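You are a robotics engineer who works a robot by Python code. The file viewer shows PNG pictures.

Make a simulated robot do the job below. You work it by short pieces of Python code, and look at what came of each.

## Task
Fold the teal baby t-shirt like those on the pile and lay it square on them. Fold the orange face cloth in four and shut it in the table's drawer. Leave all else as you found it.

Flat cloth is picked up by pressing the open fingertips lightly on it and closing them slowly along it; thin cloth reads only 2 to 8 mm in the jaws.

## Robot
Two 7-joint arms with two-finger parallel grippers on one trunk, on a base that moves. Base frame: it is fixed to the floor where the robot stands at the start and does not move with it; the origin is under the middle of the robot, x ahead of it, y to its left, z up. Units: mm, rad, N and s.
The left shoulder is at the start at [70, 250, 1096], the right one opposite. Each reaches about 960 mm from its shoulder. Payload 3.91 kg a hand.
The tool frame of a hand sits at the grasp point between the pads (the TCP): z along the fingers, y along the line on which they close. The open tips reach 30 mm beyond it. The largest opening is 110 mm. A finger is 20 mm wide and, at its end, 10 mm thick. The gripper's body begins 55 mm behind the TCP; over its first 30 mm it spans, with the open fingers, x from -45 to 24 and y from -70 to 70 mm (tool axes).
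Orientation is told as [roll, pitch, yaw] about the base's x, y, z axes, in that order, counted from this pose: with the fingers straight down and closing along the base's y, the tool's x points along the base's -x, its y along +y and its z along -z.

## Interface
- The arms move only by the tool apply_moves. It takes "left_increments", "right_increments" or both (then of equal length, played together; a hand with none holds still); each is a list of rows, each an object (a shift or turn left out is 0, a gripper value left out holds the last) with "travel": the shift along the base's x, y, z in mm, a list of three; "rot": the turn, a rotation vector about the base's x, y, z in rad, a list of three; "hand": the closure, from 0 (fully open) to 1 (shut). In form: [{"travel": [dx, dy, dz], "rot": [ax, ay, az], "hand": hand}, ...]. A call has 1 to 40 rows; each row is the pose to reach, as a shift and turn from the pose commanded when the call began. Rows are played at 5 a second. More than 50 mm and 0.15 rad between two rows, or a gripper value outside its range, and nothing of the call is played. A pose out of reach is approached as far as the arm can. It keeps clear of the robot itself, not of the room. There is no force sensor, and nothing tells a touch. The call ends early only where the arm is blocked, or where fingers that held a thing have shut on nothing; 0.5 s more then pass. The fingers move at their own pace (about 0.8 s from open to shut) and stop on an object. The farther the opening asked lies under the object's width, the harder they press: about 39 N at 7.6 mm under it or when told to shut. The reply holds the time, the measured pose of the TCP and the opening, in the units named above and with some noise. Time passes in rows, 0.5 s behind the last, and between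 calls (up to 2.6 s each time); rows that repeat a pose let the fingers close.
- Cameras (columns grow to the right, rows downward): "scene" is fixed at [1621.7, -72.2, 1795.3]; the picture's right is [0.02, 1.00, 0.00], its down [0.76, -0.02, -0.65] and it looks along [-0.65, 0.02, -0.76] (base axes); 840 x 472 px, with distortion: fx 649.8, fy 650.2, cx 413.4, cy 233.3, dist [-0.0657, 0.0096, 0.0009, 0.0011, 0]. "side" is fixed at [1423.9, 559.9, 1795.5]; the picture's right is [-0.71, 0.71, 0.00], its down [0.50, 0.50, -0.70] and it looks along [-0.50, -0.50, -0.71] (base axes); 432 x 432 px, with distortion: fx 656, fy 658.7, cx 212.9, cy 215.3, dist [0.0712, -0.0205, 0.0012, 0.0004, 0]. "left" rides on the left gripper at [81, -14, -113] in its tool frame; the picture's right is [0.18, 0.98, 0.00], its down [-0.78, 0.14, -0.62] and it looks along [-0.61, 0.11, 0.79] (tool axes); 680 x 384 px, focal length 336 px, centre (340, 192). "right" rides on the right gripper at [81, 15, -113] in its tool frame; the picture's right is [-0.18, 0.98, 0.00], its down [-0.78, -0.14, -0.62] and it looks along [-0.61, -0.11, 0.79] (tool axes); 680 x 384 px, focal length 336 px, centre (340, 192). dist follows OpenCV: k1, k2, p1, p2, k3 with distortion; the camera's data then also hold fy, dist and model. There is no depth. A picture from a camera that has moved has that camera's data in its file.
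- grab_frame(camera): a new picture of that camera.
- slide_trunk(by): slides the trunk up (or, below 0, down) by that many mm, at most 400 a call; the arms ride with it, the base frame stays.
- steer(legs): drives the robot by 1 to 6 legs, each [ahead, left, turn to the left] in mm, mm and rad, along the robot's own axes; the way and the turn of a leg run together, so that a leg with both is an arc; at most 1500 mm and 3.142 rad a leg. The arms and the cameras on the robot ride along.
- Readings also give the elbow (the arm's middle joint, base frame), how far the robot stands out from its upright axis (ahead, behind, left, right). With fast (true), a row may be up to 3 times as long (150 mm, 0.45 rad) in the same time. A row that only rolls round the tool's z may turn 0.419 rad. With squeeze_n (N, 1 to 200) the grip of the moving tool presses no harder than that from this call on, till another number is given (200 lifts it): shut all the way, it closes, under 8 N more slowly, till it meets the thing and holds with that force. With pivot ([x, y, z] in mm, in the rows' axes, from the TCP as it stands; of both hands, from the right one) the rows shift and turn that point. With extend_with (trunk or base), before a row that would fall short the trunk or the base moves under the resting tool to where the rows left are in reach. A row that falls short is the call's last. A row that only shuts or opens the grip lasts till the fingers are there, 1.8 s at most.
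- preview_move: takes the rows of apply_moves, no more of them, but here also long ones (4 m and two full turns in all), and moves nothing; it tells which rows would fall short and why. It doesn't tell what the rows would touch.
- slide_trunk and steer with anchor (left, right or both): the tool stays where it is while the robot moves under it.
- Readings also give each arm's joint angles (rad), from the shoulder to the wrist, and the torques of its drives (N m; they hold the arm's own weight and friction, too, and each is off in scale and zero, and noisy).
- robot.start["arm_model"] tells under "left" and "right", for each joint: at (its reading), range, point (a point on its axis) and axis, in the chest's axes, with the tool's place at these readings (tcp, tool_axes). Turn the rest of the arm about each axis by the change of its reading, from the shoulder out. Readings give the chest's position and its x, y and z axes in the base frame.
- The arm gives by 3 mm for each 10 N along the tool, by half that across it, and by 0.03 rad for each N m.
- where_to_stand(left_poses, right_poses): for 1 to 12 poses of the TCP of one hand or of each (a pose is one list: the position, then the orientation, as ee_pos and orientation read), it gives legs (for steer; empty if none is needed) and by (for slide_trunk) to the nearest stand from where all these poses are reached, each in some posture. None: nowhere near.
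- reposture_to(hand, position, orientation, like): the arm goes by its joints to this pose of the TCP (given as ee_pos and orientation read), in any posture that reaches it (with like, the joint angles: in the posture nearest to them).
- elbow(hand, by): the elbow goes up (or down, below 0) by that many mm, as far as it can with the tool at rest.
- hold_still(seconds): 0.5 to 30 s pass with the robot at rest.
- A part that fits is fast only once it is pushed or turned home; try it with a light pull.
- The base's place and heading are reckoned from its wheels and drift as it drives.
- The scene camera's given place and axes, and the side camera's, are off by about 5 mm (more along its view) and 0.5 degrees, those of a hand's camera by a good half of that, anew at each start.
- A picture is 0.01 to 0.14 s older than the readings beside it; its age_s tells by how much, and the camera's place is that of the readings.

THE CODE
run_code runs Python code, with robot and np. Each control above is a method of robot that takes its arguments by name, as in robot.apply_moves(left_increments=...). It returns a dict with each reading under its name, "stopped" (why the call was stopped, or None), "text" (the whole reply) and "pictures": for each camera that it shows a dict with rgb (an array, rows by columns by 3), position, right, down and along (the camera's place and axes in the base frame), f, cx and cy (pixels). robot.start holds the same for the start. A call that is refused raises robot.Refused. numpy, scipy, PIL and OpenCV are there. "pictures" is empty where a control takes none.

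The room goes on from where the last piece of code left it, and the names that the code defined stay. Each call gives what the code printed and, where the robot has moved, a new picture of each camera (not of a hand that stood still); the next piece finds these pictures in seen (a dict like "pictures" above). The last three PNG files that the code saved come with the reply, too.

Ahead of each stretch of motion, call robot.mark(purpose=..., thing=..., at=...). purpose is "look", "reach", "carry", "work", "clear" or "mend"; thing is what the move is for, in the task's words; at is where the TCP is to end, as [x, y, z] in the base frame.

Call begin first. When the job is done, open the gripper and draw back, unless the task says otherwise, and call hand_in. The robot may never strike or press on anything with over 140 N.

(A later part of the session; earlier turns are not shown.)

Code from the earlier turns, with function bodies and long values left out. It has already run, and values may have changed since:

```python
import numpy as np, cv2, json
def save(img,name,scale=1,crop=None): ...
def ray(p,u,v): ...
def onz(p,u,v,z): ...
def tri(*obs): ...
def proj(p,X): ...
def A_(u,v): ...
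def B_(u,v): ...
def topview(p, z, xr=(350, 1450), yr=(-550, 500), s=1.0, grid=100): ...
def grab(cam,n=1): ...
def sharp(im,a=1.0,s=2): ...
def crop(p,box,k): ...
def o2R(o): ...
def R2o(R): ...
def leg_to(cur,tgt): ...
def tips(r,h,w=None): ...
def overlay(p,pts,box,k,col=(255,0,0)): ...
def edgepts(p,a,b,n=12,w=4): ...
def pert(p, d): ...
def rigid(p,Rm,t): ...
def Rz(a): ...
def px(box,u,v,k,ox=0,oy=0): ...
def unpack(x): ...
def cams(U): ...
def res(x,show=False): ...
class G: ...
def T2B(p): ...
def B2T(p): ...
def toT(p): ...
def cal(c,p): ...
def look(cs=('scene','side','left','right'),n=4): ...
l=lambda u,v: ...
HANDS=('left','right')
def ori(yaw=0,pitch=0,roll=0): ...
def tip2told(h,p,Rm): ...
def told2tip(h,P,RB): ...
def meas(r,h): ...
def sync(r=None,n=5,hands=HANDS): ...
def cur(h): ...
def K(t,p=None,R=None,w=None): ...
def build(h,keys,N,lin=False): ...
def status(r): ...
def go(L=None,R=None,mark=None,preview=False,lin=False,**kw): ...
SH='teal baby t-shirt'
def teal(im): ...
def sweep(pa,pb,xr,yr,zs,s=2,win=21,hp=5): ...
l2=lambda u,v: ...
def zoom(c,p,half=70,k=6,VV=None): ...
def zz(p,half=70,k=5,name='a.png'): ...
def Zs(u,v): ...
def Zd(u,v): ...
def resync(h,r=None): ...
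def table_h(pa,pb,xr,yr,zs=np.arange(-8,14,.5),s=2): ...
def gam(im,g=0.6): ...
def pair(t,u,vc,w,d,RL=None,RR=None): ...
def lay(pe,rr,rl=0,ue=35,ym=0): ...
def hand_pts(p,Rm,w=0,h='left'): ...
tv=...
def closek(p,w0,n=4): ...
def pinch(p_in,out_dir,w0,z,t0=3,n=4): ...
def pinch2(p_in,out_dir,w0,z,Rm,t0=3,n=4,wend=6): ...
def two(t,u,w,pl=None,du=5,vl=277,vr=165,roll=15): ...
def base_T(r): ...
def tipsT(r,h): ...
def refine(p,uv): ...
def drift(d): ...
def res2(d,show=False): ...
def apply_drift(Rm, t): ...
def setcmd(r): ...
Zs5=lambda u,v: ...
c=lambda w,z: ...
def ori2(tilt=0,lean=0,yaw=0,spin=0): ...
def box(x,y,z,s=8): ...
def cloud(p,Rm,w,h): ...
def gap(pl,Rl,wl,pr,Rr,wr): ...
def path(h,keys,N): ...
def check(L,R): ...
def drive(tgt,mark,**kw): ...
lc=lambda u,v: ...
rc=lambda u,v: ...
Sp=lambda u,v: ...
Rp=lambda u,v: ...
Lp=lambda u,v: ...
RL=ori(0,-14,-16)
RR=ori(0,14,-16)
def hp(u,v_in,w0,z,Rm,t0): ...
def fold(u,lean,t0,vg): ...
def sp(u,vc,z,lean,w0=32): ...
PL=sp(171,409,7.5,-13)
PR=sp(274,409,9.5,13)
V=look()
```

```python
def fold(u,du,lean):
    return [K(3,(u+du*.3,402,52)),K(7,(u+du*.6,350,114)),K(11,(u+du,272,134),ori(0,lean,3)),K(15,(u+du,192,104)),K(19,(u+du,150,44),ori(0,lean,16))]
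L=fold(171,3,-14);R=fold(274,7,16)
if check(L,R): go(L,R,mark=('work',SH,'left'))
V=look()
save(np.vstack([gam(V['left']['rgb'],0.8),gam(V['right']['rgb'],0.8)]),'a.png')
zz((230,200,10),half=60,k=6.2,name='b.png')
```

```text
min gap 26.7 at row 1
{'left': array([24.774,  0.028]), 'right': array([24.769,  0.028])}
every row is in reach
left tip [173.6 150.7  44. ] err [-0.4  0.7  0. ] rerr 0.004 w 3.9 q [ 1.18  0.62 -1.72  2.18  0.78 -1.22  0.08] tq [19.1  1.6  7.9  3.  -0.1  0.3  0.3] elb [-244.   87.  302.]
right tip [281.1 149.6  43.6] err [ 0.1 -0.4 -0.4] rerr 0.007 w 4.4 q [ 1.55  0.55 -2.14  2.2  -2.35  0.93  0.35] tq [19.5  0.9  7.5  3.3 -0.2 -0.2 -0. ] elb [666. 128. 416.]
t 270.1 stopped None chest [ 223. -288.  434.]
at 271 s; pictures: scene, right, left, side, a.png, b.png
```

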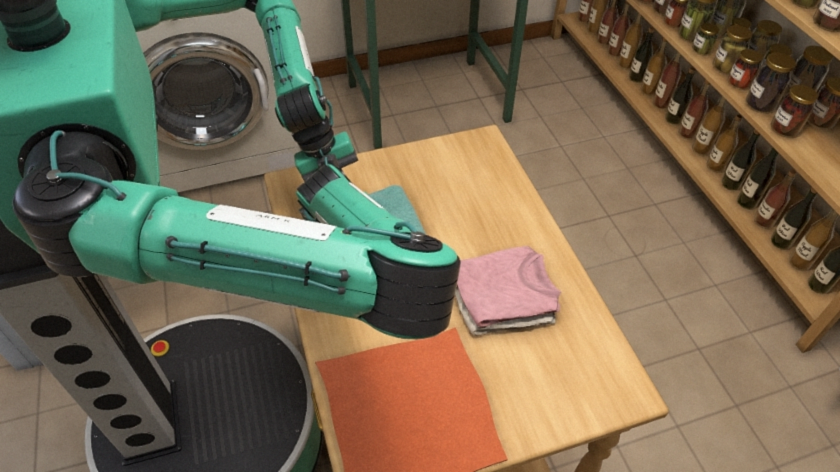

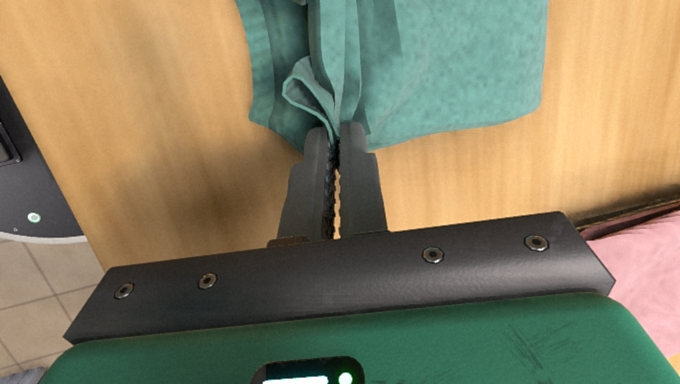

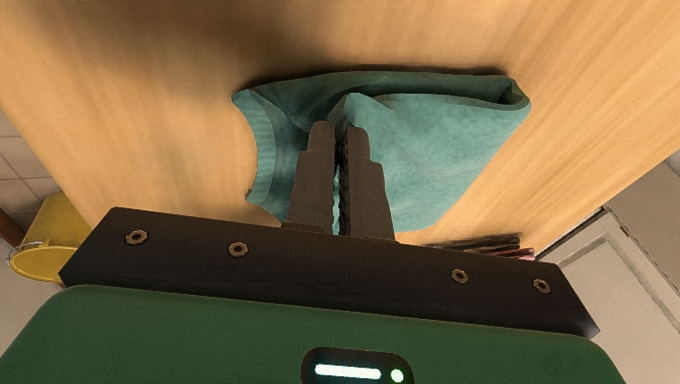

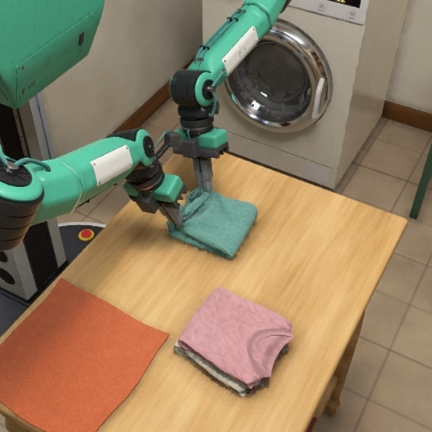

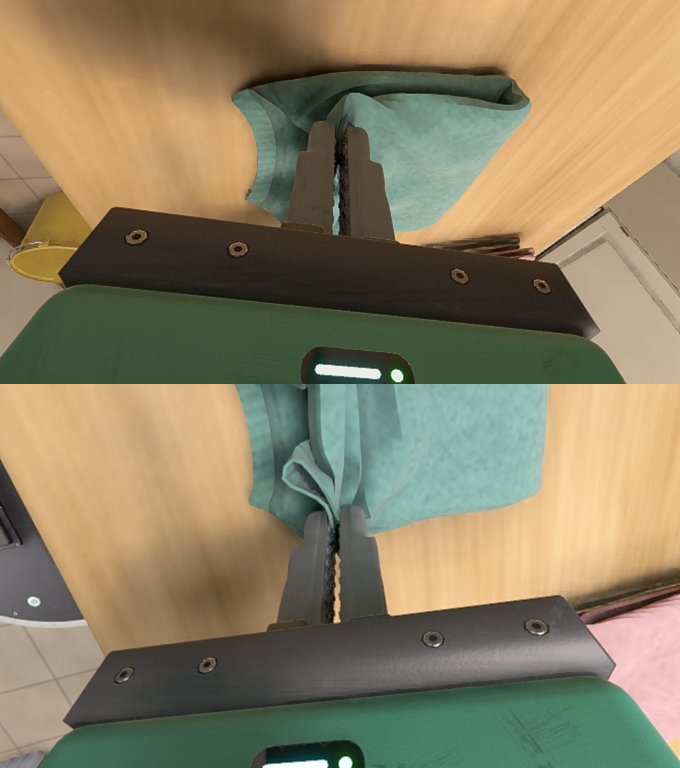

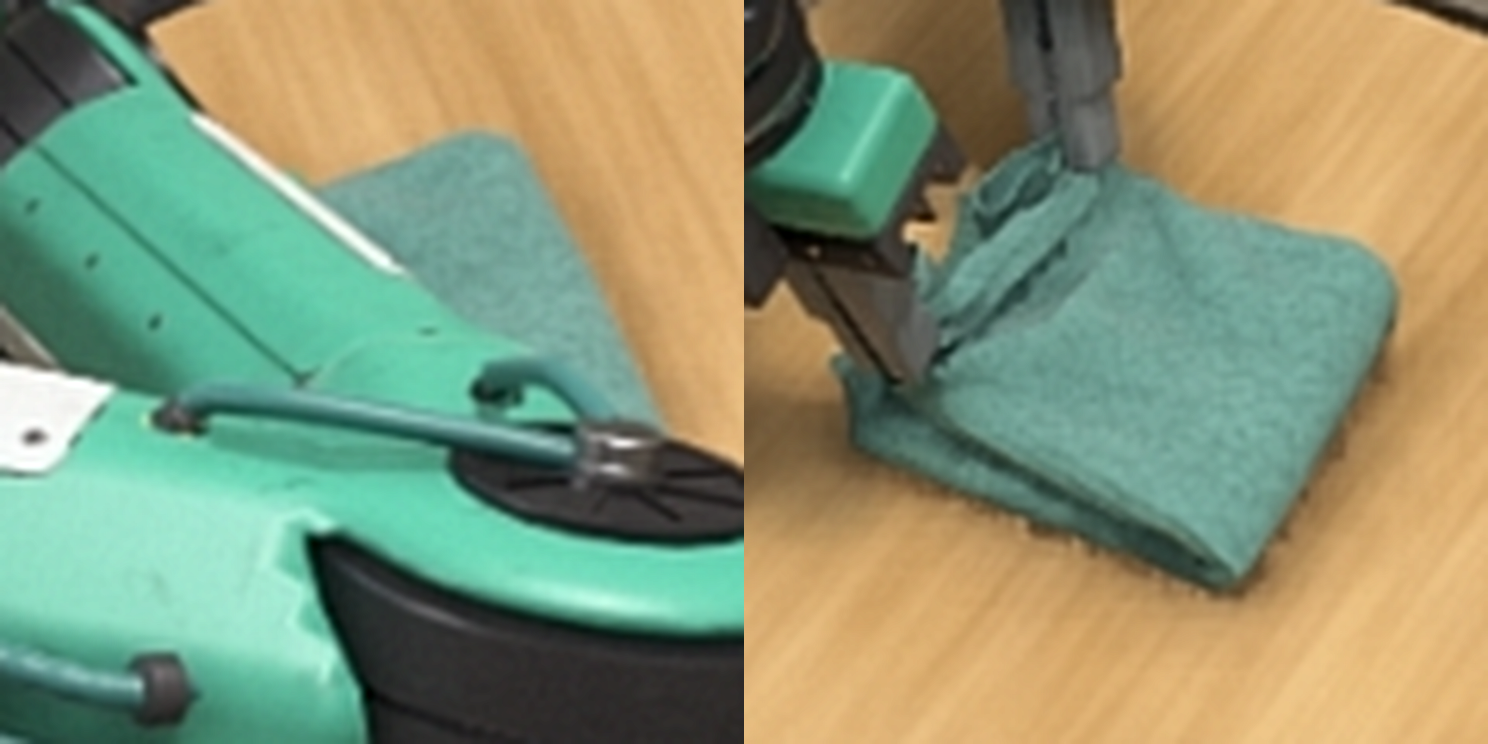

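```python
print('R neck',onz(V['right'],249,118,7).round(1),'L neck',onz(V['left'],232,99,8).round(1),tri((V['left'],246,198),(V['right'],249,118)))
print('fold R',tri((V['right'],538,110),Zd(1243,580)),'fold L',tri((V['left'],530,103),Zs(515,140)),[onz(V['right'],*q,18).round(1) for q in [(547,5),(543,90)]])
a=topview(V['scene'],37,(350,570),(260,500),3,50);b=topview(V['side'],37,(350,570),(260,500),3,50)
save(np.hstack([a,b]),'c.png')
```

```text
R neck [266.  110.4   7. ] L neck [176.2 103.8   8. ] (array([266.3, 109.1,   5.3]), [1.2, 1.2])
fold R (array([295.2, 281.7,  18.6]), [0.5, 0.5]) fold L (array([160.6, 267.4,  31.3]), [0.3, 0.3]) [array([238. , 284.6,  18. ]), array([284.2, 284.7,  18. ])]
at 271 s; pictures: c.png
```

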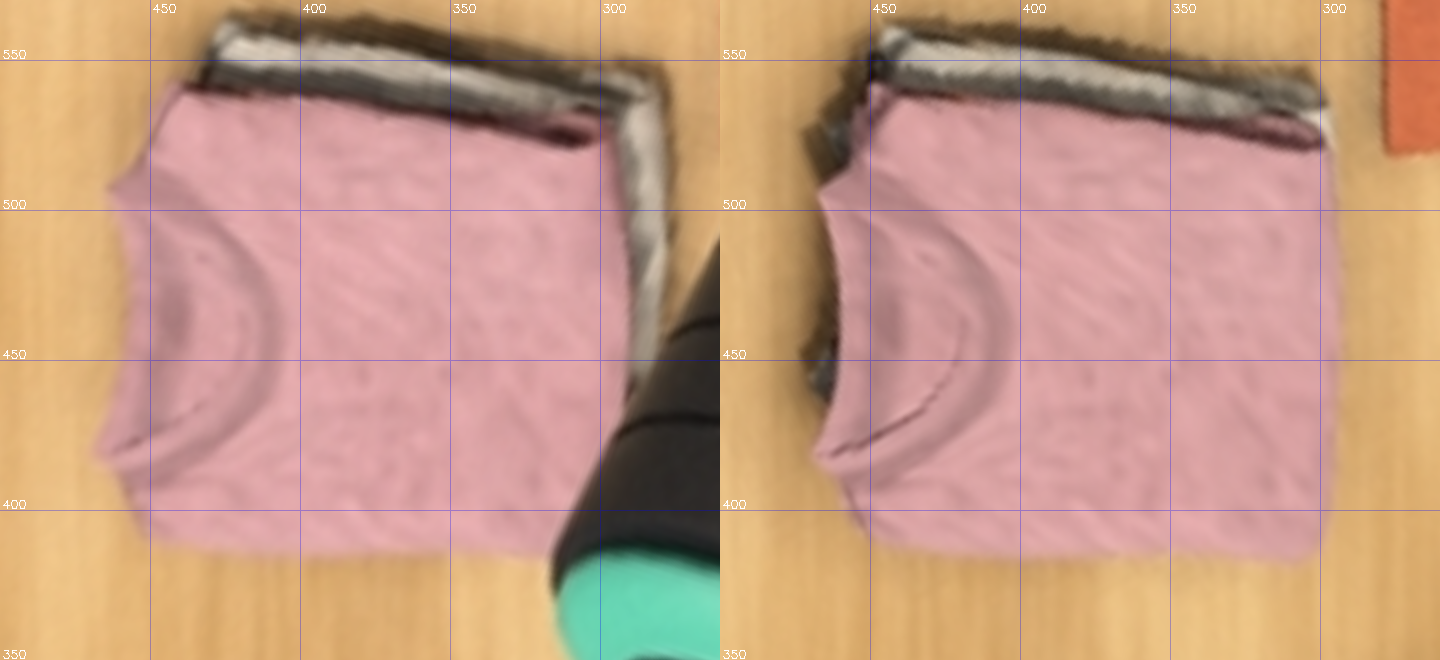

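```python
print({h:np.round(robot.start['arm_model'][h]['range'],2).tolist() for h in HANDS})
def rel(u,lean,u2,lean2):
    return [K(1,(u,149,38),w=0),K(3,(u,146,37),w=20),K(5,(u,128,42)),K(7,(u,116,66),ori(0,lean,14)),K(11,(u,175,105)),K(17,(u2,292,78),ori(0,lean2,-24),46)]
L=rel(174,-14,172,-14);R=rel(281,16,276,14)
if check(L,R): go(L,R,mark=('reach',SH,'left'))
V=look()
save(np.vstack([gam(V['left']['rgb'],0.8),gam(V['right']['rgb'],0.8)]),'a.png')
zz((230,200,10),half=60,k=6.2,name='b.png')
```

```text
{'left': [[-1.15, 2.97], [-0.4, 2.57], [-2.57, 2.57], [0.03, 2.51], [-2.86, 2.86], [-2.01, 2.01], [-3.0, 3.0]], 'right': [[-1.15, 2.97], [-0.4, 2.57], [-2.57, 2.57], [0.03, 2.51], [-2.86, 2.86], [-2.01, 2.01], [-3.0, 3.0]]}
min gap 29.7 at row 17
{'left': array([28.591,  0.066]), 'right': array([28.606,  0.066])}
every row is in reach
left tip [171.5 292.9  77.6] err [-0.5  0.9 -0.4] rerr 0.004 w 46.0 q [ 1.28  0.39 -1.51  1.31  1.8  -1.5  -0.64] tq [27.2  1.   9.   0.6  0.4  0.   0.1] elb [-161.  139.  325.]
right tip [276.7 291.8  78.4] err [ 0.7 -0.2  0.4] rerr 0.007 w 46.2 q [ 1.52  0.37 -1.92  1.32 -1.02  1.28 -0.72] tq [25.9 -0.2  8.8  0.4  0.3  0.  -0. ] elb [599. 158. 408.]
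t 277.0 stopped None chest [ 223. -286.  433.]
at 277 s; pictures: scene, right, left, side, a.png, b.png
```

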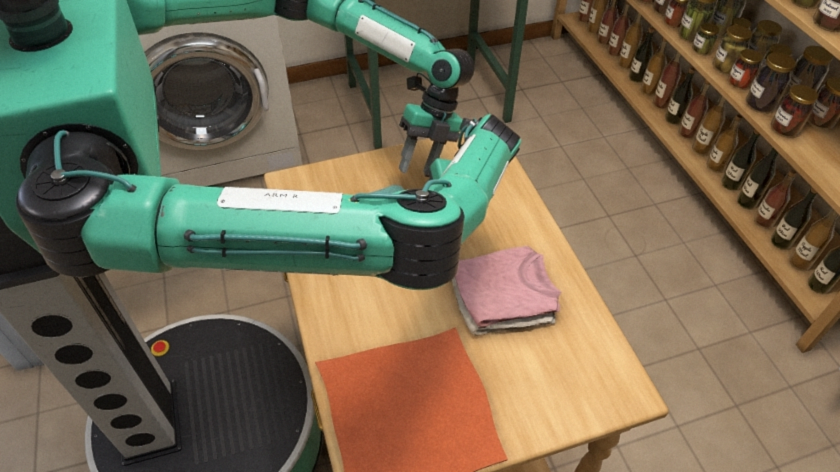

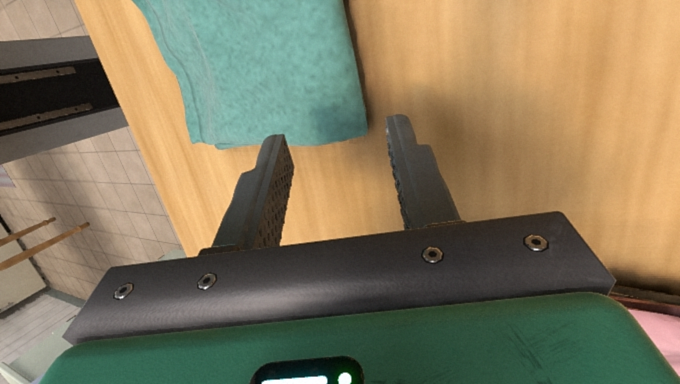

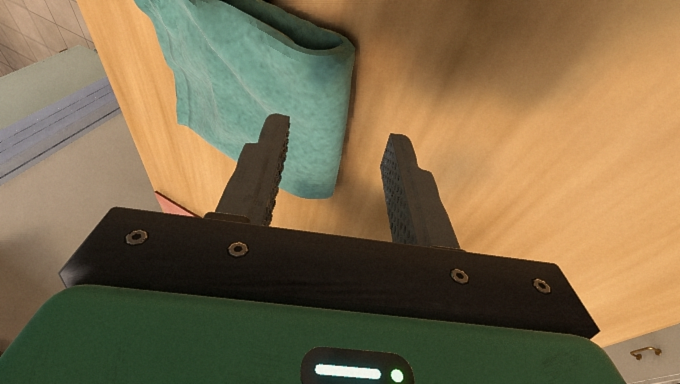

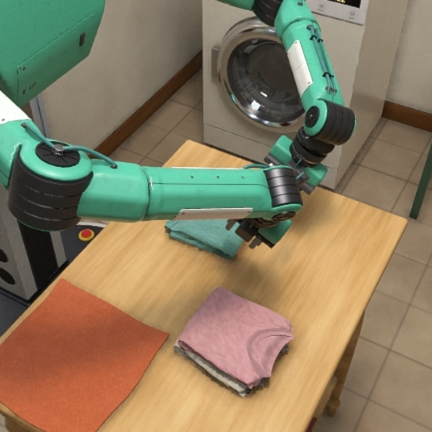

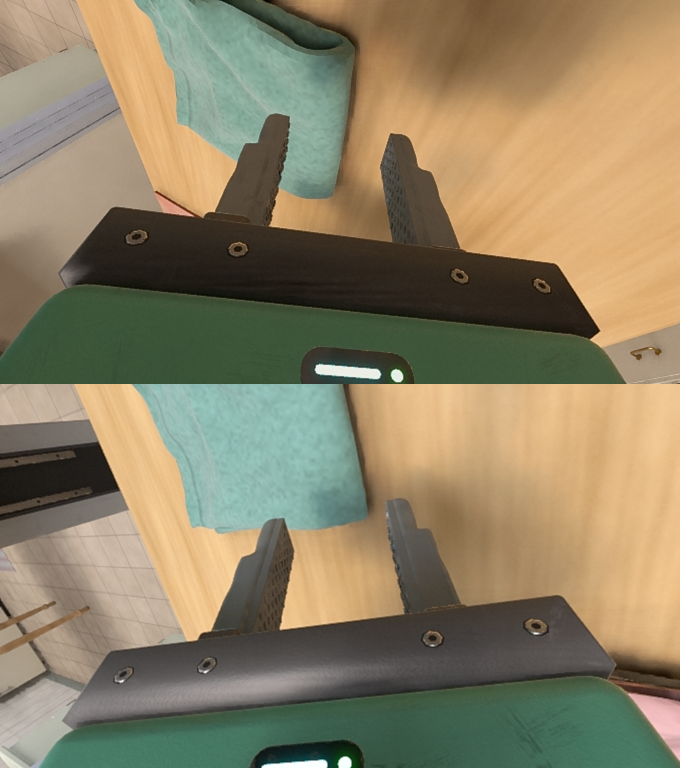

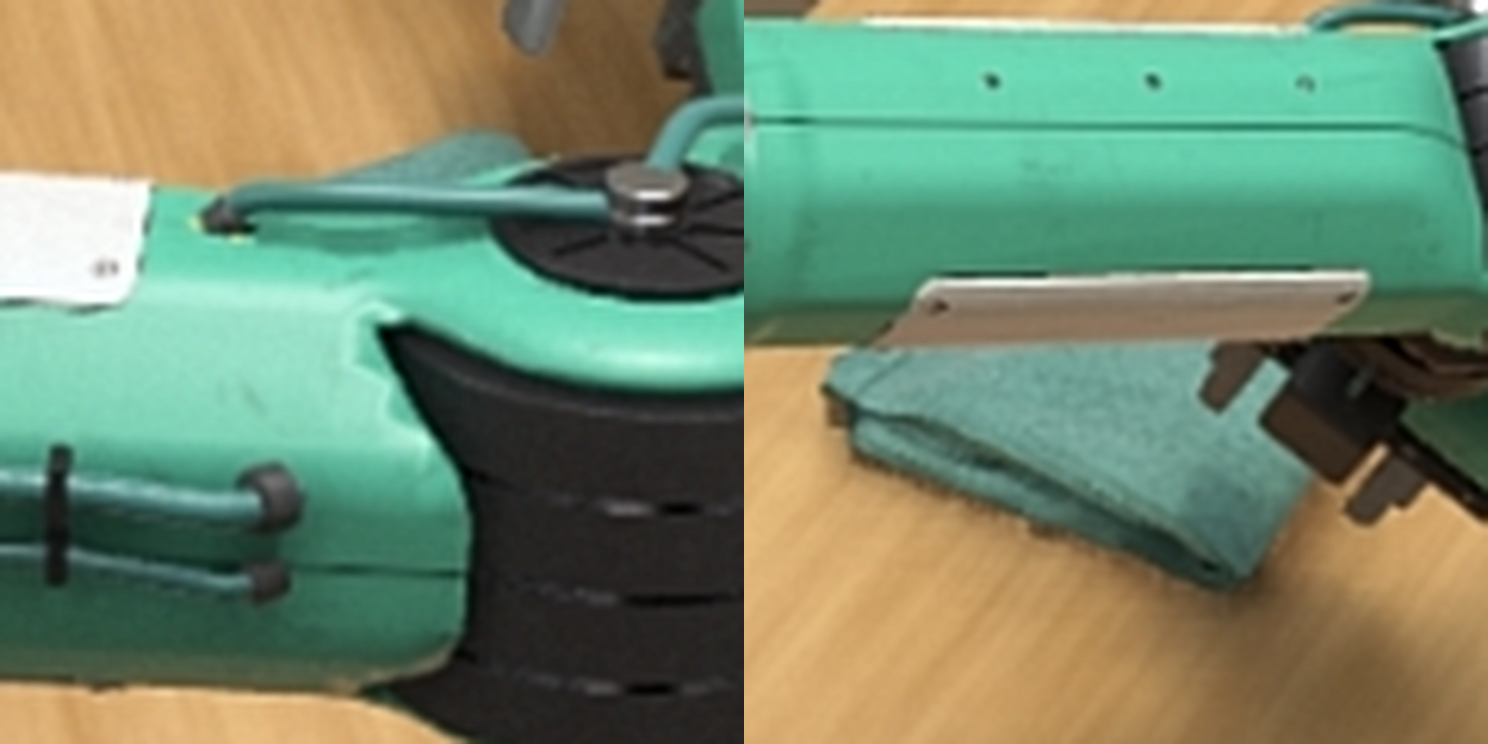

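```python
print('hem R corner',tri((V['right'],190,142),Zd(825,388)),tri((V['right'],190,142),(V['left'],177,122)))
print('hem',[onz(V['right'],*q,24).round(1) for q in [(137,2),(165,60),(183,95)]])
print('fold R',tri((V['right'],367,133),(V['left'],333,196)),tri((V['right'],367,133),Zd(1245,580)))
print('fold edge',[onz(V['right'],*q,15).round(1) for q in [(345,2),(358,65),(367,125)]],[onz(V['left'],*q,15).round(1) for q in [(355,50),(347,120),(335,190)]])
print('left side',[onz(V['left'],*q,8).round(1) for q in [(345,37),(270,8)]],[onz(V['left'],*q,30).round(1) for q in [(310,52),(240,15)]],'right side',[onz(V['right'],*q,22).round(1) for q in [(225,148),(300,146),(350,140)]])
```

```text
hem R corner (array([288.9, 119. ,  22.9]), [3.8, 3.8]) (array([286.2, 122.5,  27.5]), [1.8, 1.8])
hem [array([179.1, 113.6,  24. ]), array([221. , 121.1,  24. ]), array([248.6, 127.3,  24. ])]
fold R (array([288.9, 281.7,  19. ]), [0.9, 0.9]) (array([290.5, 279.6,  14.1]), [1.0, 1.0])
fold edge [array([213.1, 277.5,  15. ]), array([247.6, 279.7,  15. ]), array([284.9, 279.8,  15. ])] [array([159.4, 271.3,  15. ]), array([208.9, 276.9,  15. ]), array([284.5, 281.9,  15. ])]
left side [array([158.3, 261.1,   8. ]), array([160.1, 208.9,   8. ])] [array([162.9, 250.1,  30. ]), array([159.3, 203. ,  30. ])] right side [array([294.8, 152.4,  22. ]), array([295.4, 228.1,  22. ]), array([292.4, 269.2,  22. ])]
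at 277 s; pictures: none, as the robot has not moved
```

```python
def fp(u,vin,lean,dz=0):
    ks=[]
    for t,w,z in [(5,46,19),(6,37,17),(7,28,15.5),(8,20,15),(9,13,15.5),(10,0,17),(11,0,17)]:
        ks.append(K(t,(u,vin+0.914*max(w,8)/2,z+dz),ori(2,lean,-24) if t==5 else None,w))
    return ks
L=fp(175,246,-14,-1.5);R=fp(274,253,14)
if check(L,R): go(L,R,mark=('reach',SH,'left'))
V=look(('left','right'))
save(np.vstack([gam(crop(V['left'],(120,0,500,220),2.6),0.7),gam(crop(V['right'],(120,0,500,220),2.6),0.7)]),'a.png')
```

```text
min gap 28.7 at row 5
{'left': array([18.348,  0.007]), 'right': array([17.33 ,  0.007])}
every row is in reach
left tip [174.5 250.9  15.4] err [-0.5  1.3 -0.1] rerr 0.005 w 6.7 q [ 1.18  0.42 -1.56  1.39  1.73 -1.39 -0.57] tq [24.3  0.5  7.9  0.9  0.2 -0.1  0.2] elb [-171.  123.  293.]
right tip [274.2 256.5  17.3] err [ 0.2 -0.2  0.3] rerr 0.005 w 7.6 q [ 1.45  0.37 -1.97  1.38 -1.09  1.16 -0.73] tq [23.3  0.6  7.5  1.   0.2  0.2  0. ] elb [601. 154. 380.]
t 279.2 stopped None chest [ 223. -287.  434.]
at 279 s; pictures: scene, right, left, side, a.png
```

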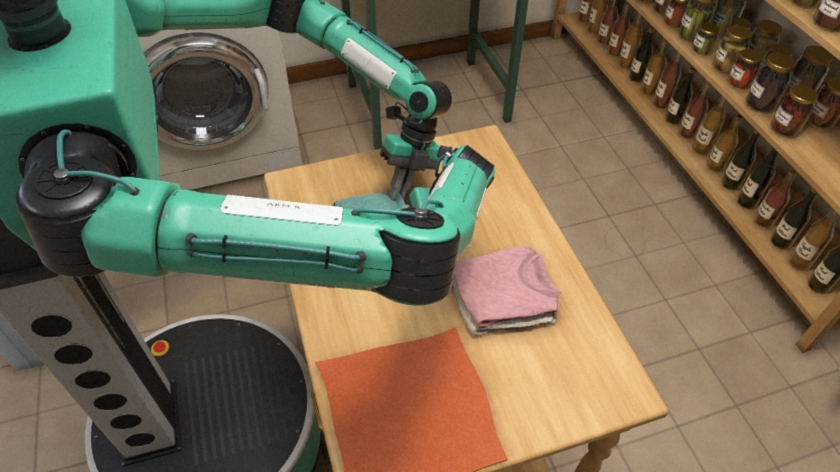

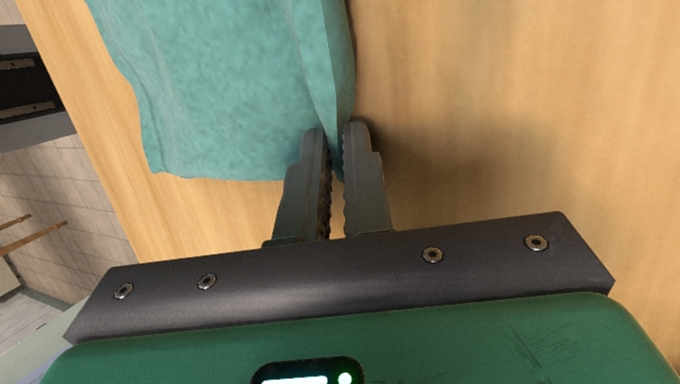

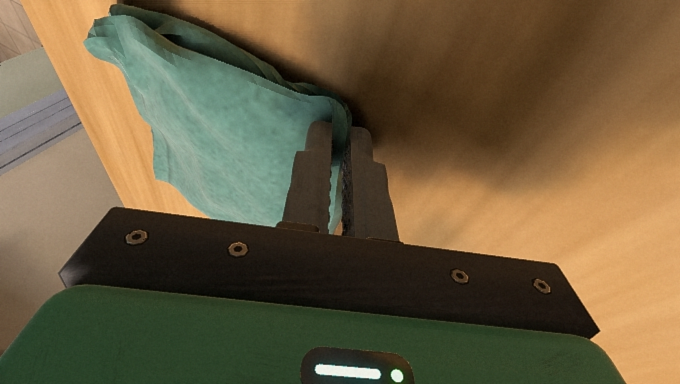

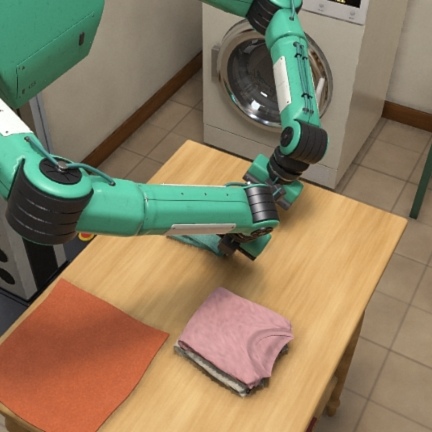

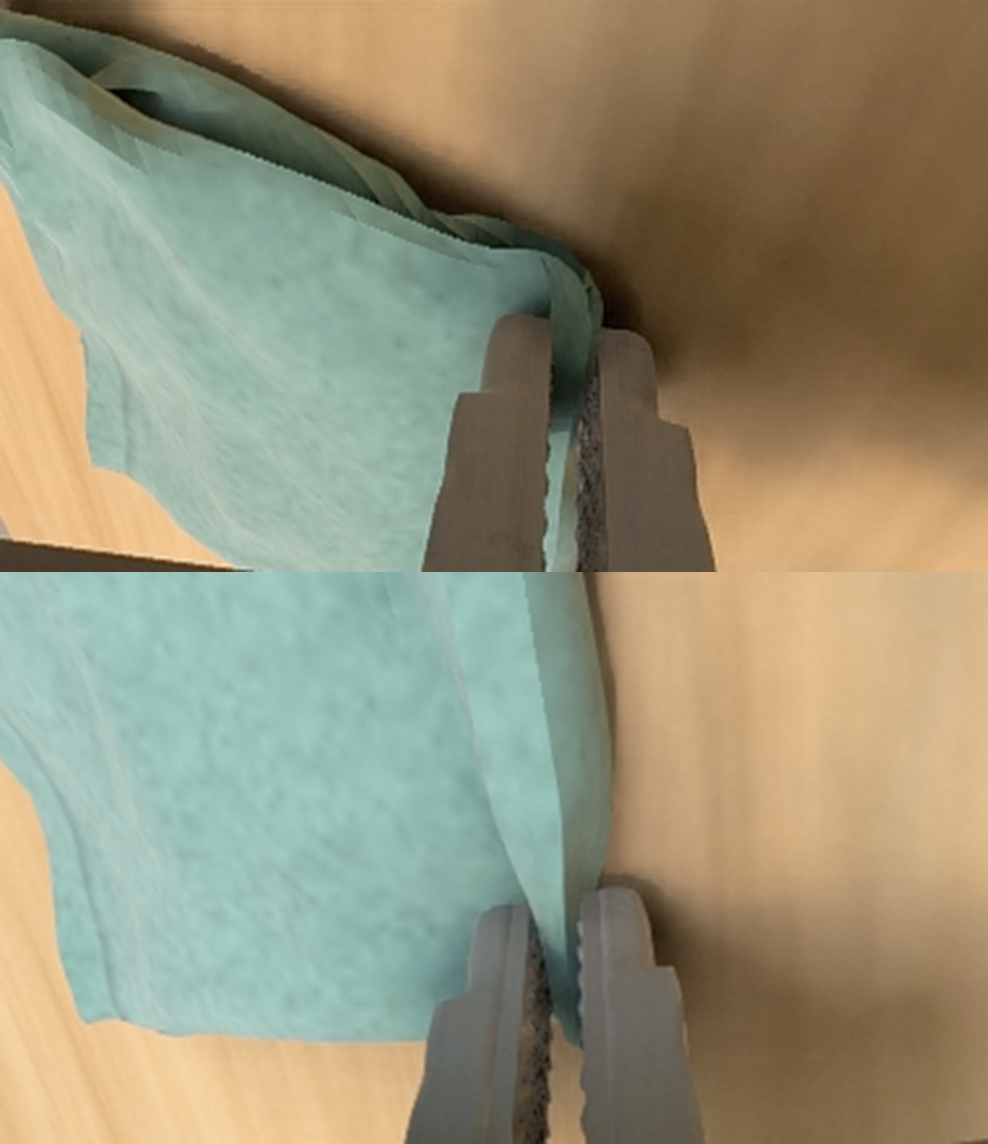

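```python
L=[K(3,(175,250,48)),K(8,(174.5,258,130)),K(13,(174,290,200)),K(17,(174,335,228),ori(-2,-14,0))]
R=[K(3,(274,256,49)),K(8,(274.5,260,131)),K(13,(275,289,201)),K(17,(275,331,229),ori(-2,14,0))]
if check(L,R): go(L,R,mark=('carry',SH,'left'))
V=look()
save(np.vstack([gam(V['left']['rgb'],0.8),gam(V['right']['rgb'],0.8)]),'a.png')
zz((225,330,140),half=70,k=5.3,name='b.png')
```

```text
min gap 27.9 at row 8
{'left': array([17.8  ,  0.026]), 'right': array([17.798,  0.024])}
every row is in reach
left tip [173.9 335.3 227.5] err [-0.1  0.3 -0.5] rerr 0.005 w 6.4 q [ 1.49  0.48 -1.44  1.57  1.61 -1.44 -0.53] tq [27.1  1.   9.4 -1.4 -0.   0.2  0.2] elb [-194.  141.  411.]
right tip [275.6 331.1 229.2] err [0.6 0.1 0.2] rerr 0.005 w 6.9 q [ 1.82  0.46 -1.9   1.6  -1.23  1.14 -0.5 ] tq [24.2 -0.7 10.2 -1.6  0.2 -0.1 -0.1] elb [635. 135. 522.]
t 283.2 stopped None chest [ 223. -287.  437.]
at 284 s; pictures: scene, right, left, side, a.png, b.png
```

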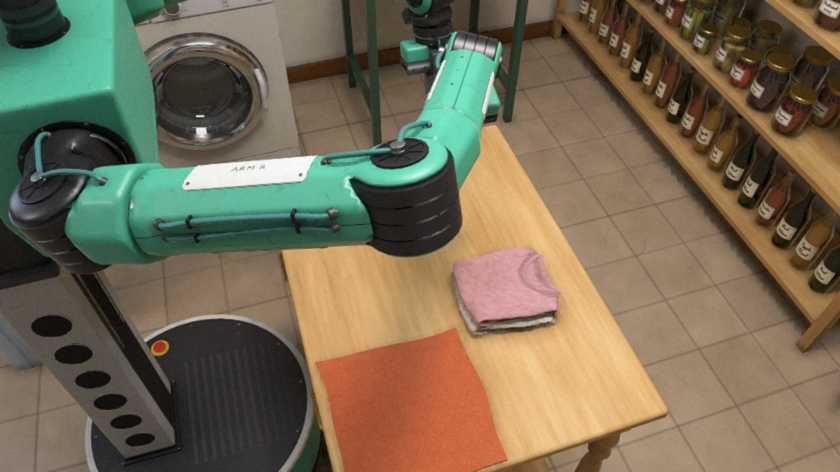

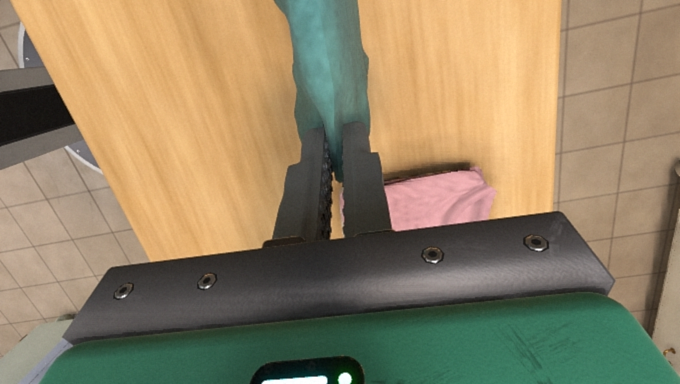

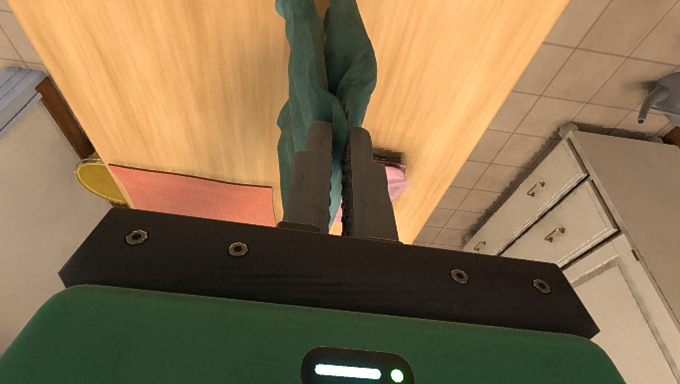

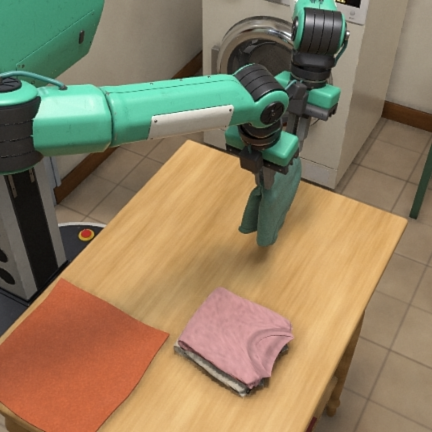

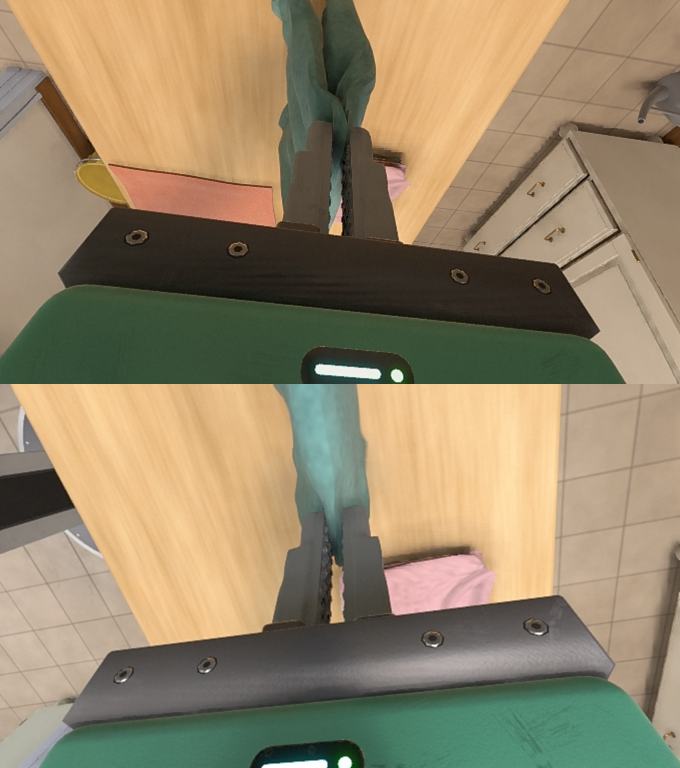

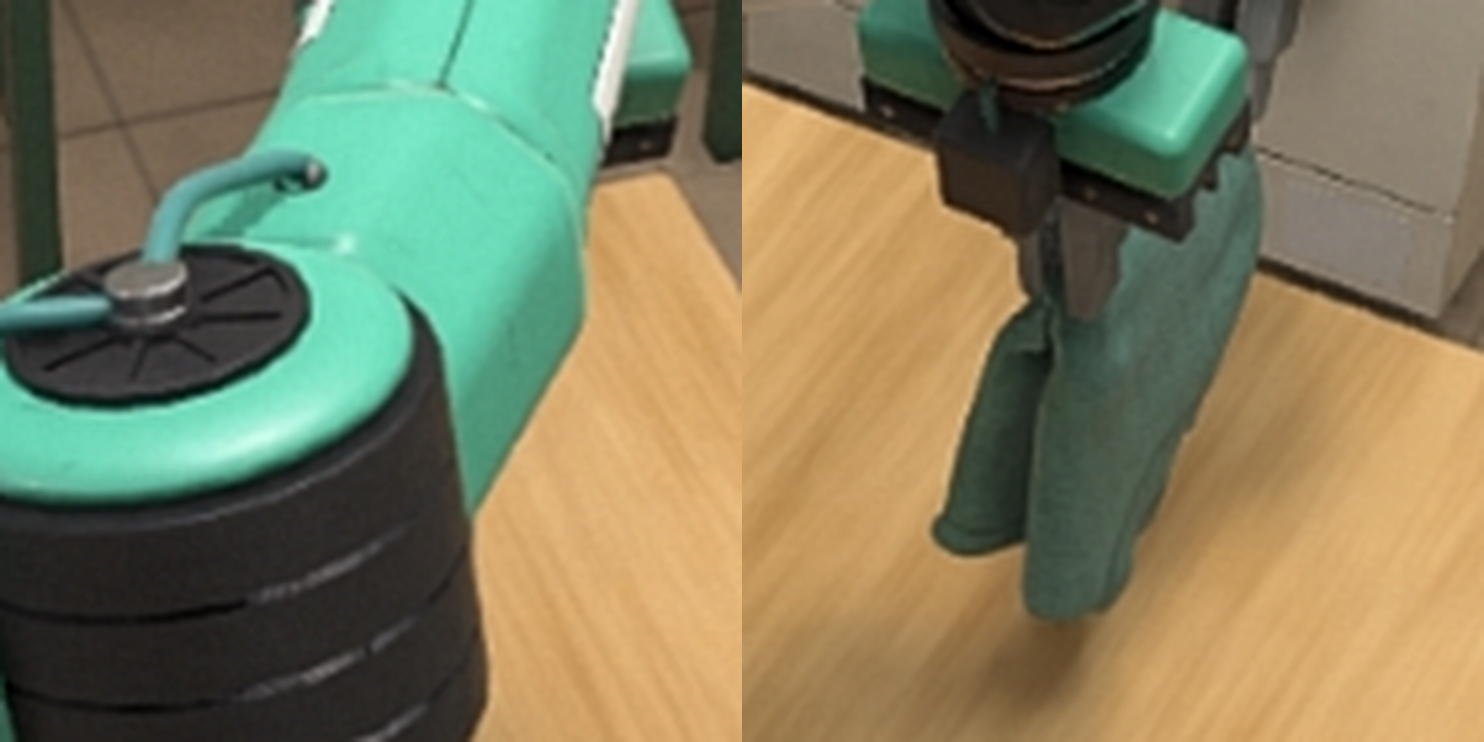

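```python
b=base_T(G.r);print(b)
drive((b[0]+229,b[1]-2,1.572),('carry',SH))
V=look()
save(np.vstack([gam(V['left']['rgb'],0.8),gam(V['right']['rgb'],0.8)]),'a.png')
zz((455,350,110),half=80,k=4.6,name='b.png')
```

```text
[ 225.5186 -289.8203    1.5732]
left tip [406.8 334.6 227.7] err [0. 0. 0.] rerr 0.0 w 6.4 q [ 1.49  0.48 -1.44  1.57  1.61 -1.44 -0.53] tq [27.4  0.6  9.4 -0.9  0.   0.2  0.2] elb [ 37. 140. 411.]
right tip [508.9 329.4 229. ] err [0. 0. 0.] rerr 0.0 w 6.9 q [ 1.82  0.46 -1.9   1.6  -1.23  1.14 -0.5 ] tq [24.2 -0.4  9.9 -1.8  0.1 -0.2 -0. ] elb [866. 132. 522.]
t 285.7 stopped None chest [ 454. -288.  438.]
base [ 455.6959 -293.9998    1.5672] None
at 286 s; pictures: scene, right, left, side, a.png, b.png
```

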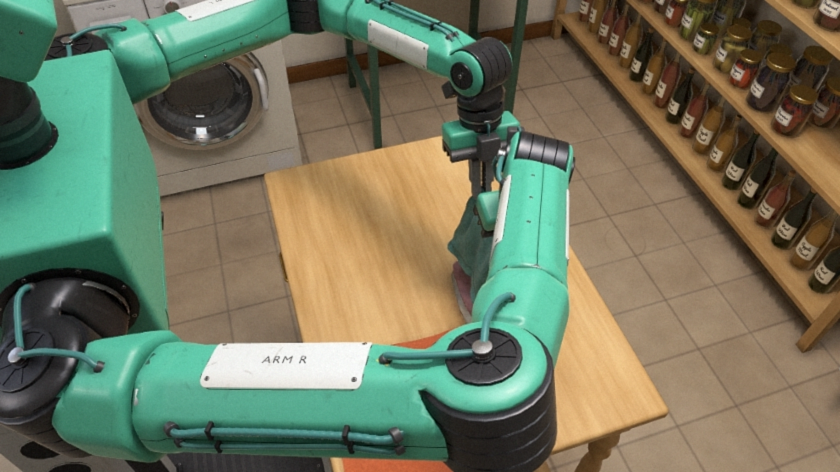

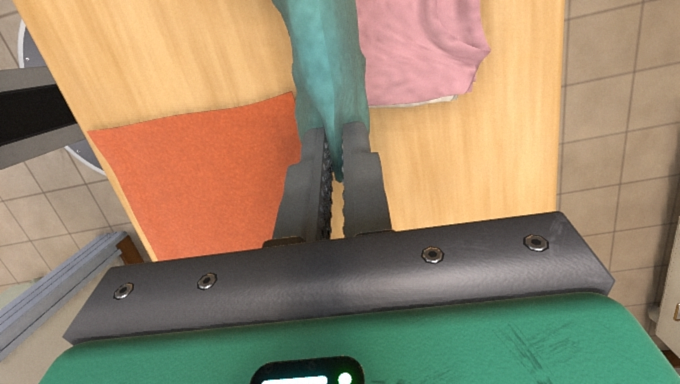

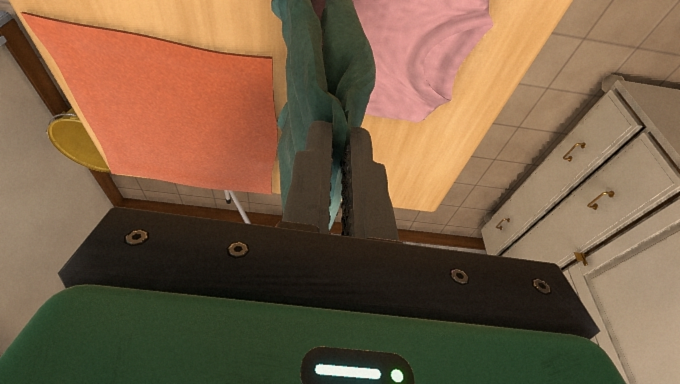

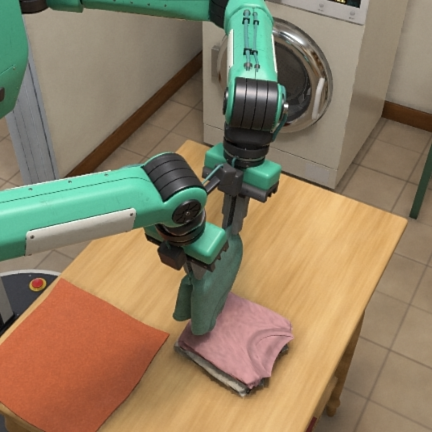

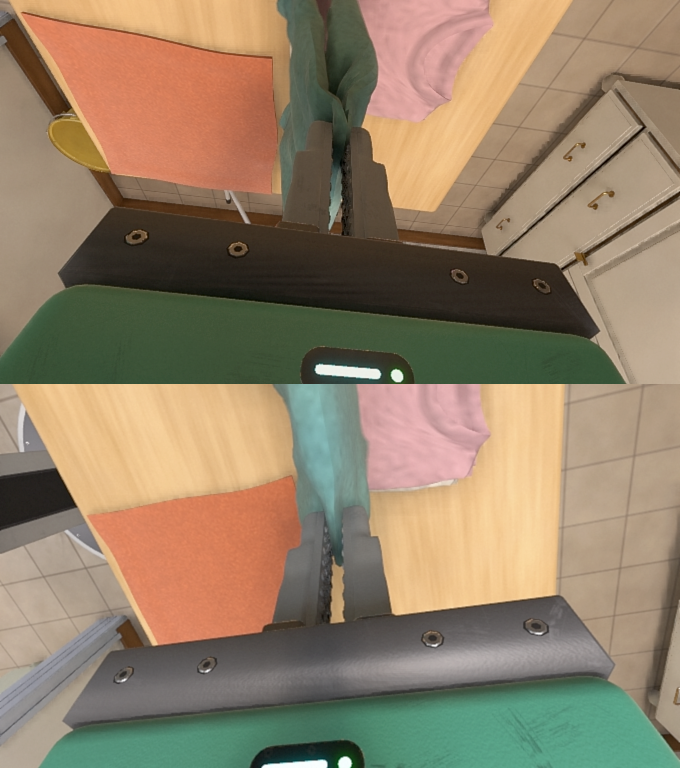

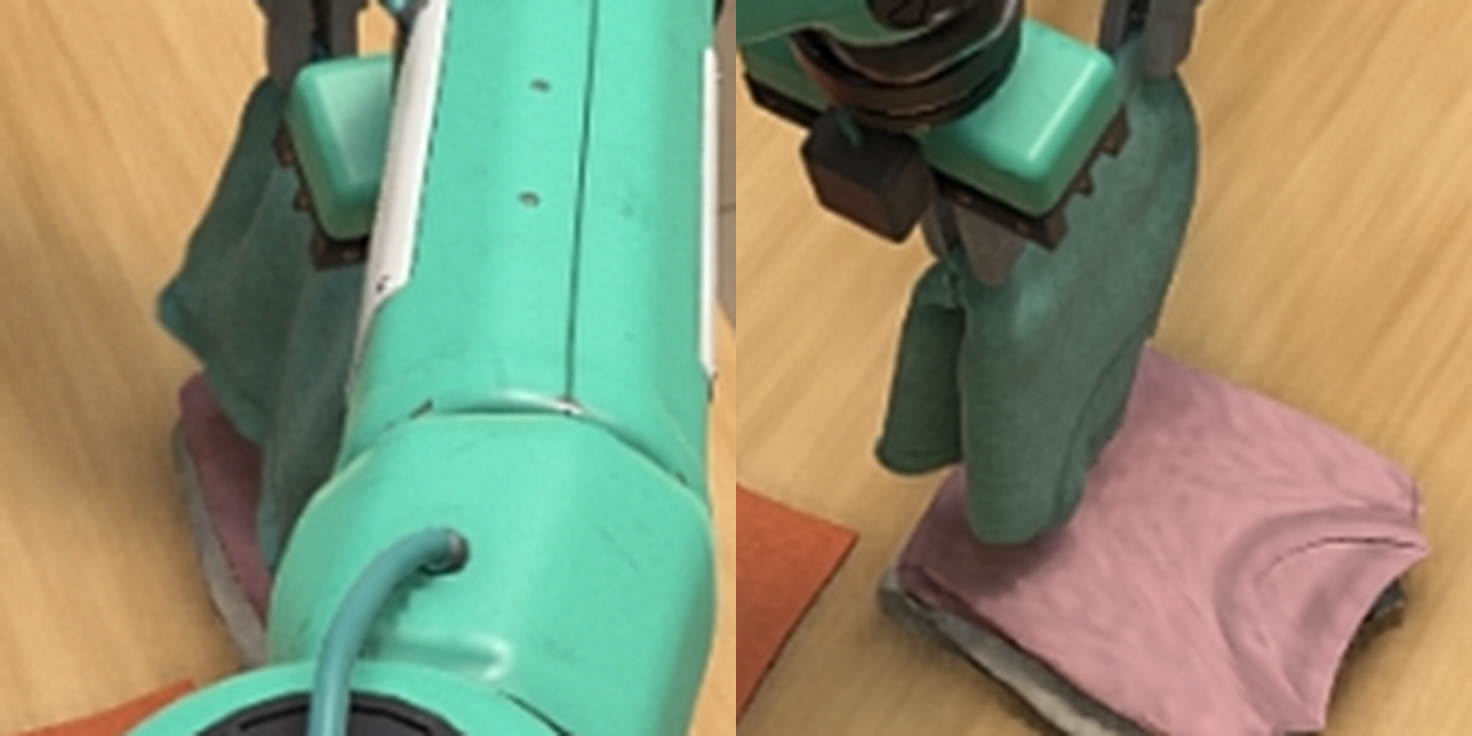

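```python
print('orange corner',onz(V['right'],293,92,5).round(1),onz(V['left'],272,58,5).round(1),tri((V['right'],293,92),(V['left'],272,58)),onz(*Zd(857,535),5).round(1))
print('orange near',onz(V['right'],88,131,5).round(1),onz(V['left'],22,13,5).round(1))
print('pink neckR',tri((V['right'],490,51),(V['left'],451,98)),onz(*Zd(1322,728),37).round(1))
print('far edge',[onz(V['right'],*q,3.5).round(1) for q in [(563,10),(558,200)]],[onz(V['left'],*q,3.5).round(1) for q in [(570,3),(440,203)]])
def onu(p,a,b,u): o,d=ray(p,a,b);return (o+d*(u-o[0])/d[0]).round()
print('hem L',onu(*Zs(160,310),392),'hem mid',onu(*Zs(262,442),455),'hem R',onu(*Zd(880,460),520),'shoulder R',onu(*Zd(1000,542),527),onu(*Zd(1060,530),505))
```

```text
orange corner [501.5 266.1   5. ] [503.7 267.8   5. ] (array([501. , 267.8,   9.6]), [0.7, 0.7]) [501.1 264.5   5. ]
orange near [493.8  11.    5. ] [495.2  17.5   5. ]
pink neckR (array([501.3, 466.4,  34.6]), [0.8, 0.8]) [505.7 467.2  37. ]
far edge [array([482.2, 545. ,   3.5]), array([691.1, 548.6,   3.5])] [array([401.8, 548.5,   3.5]), array([728.4, 548.9,   3.5])]
hem L [392. 288.  95.] hem mid [455. 308.  82.] hem R [520. 291.  95.] shoulder R [527. 346.  92.] [505. 358.  80.]
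at 286 s; pictures: none, as the robot has not moved
```

```python
def pair(keys):
    L=[];R=[]
    for t,uc,v,w,tilt in keys:
        L.append(K(t,(uc-50.7,v+2.6,w-0.7),None if tilt is None else ori(-3,-14,tilt)))
        R.append(K(t,(uc+50.7,v-2.6,w+0.7),None if tilt is None else ori(-3,15,tilt)))
    return L,R
A=[(5,459,400,226,None),(10,460,455,208,None),(13,460,462,190,18)]
Bk=[(3,459,440,176,None),(7,457.5,400,160,None),(11,456,360,132,None),(15,454,330,92,None),(18,453.5,315,60,30)]
ok=check(*pair(A+[(t+13,*r) for t,*r in Bk]))
if ok: go(*pair(A),mark=('carry',SH,'left'))
V=look()
save(np.vstack([gam(V['left']['rgb'],0.8),gam(V['right']['rgb'],0.8)]),'a.png')
zz((455,440,90),half=80,k=4.6,name='b.png')
```

```text
min gap 29.7 at row 1
{'left': array([17.16 ,  0.025]), 'right': array([17.164,  0.024])}
every row is in reach
left tip [408.9 464.4 189.3] err [-0.4 -0.2 -0. ] rerr 0.005 w 6.2 q [ 1.46  0.38 -1.5   1.3   1.36 -1.19 -0.72] tq [28.   1.1  9.2 -0.9 -0.2  0.5  0.3] elb [ 76. 154. 396.]
right tip [509.1 459.5 190.6] err [-1.6  0.1 -0.1] rerr 0.001 w 6.9 q [ 1.73  0.37 -1.94  1.34 -1.45  0.91 -0.61] tq [27.2 -0.   9.4 -1.8 -0.1 -0.4  0. ] elb [833. 151. 489.]
t 291.1 stopped None chest [ 453. -288.  437.]
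at 292 s; pictures: scene, right, left, side, a.png, b.png
```

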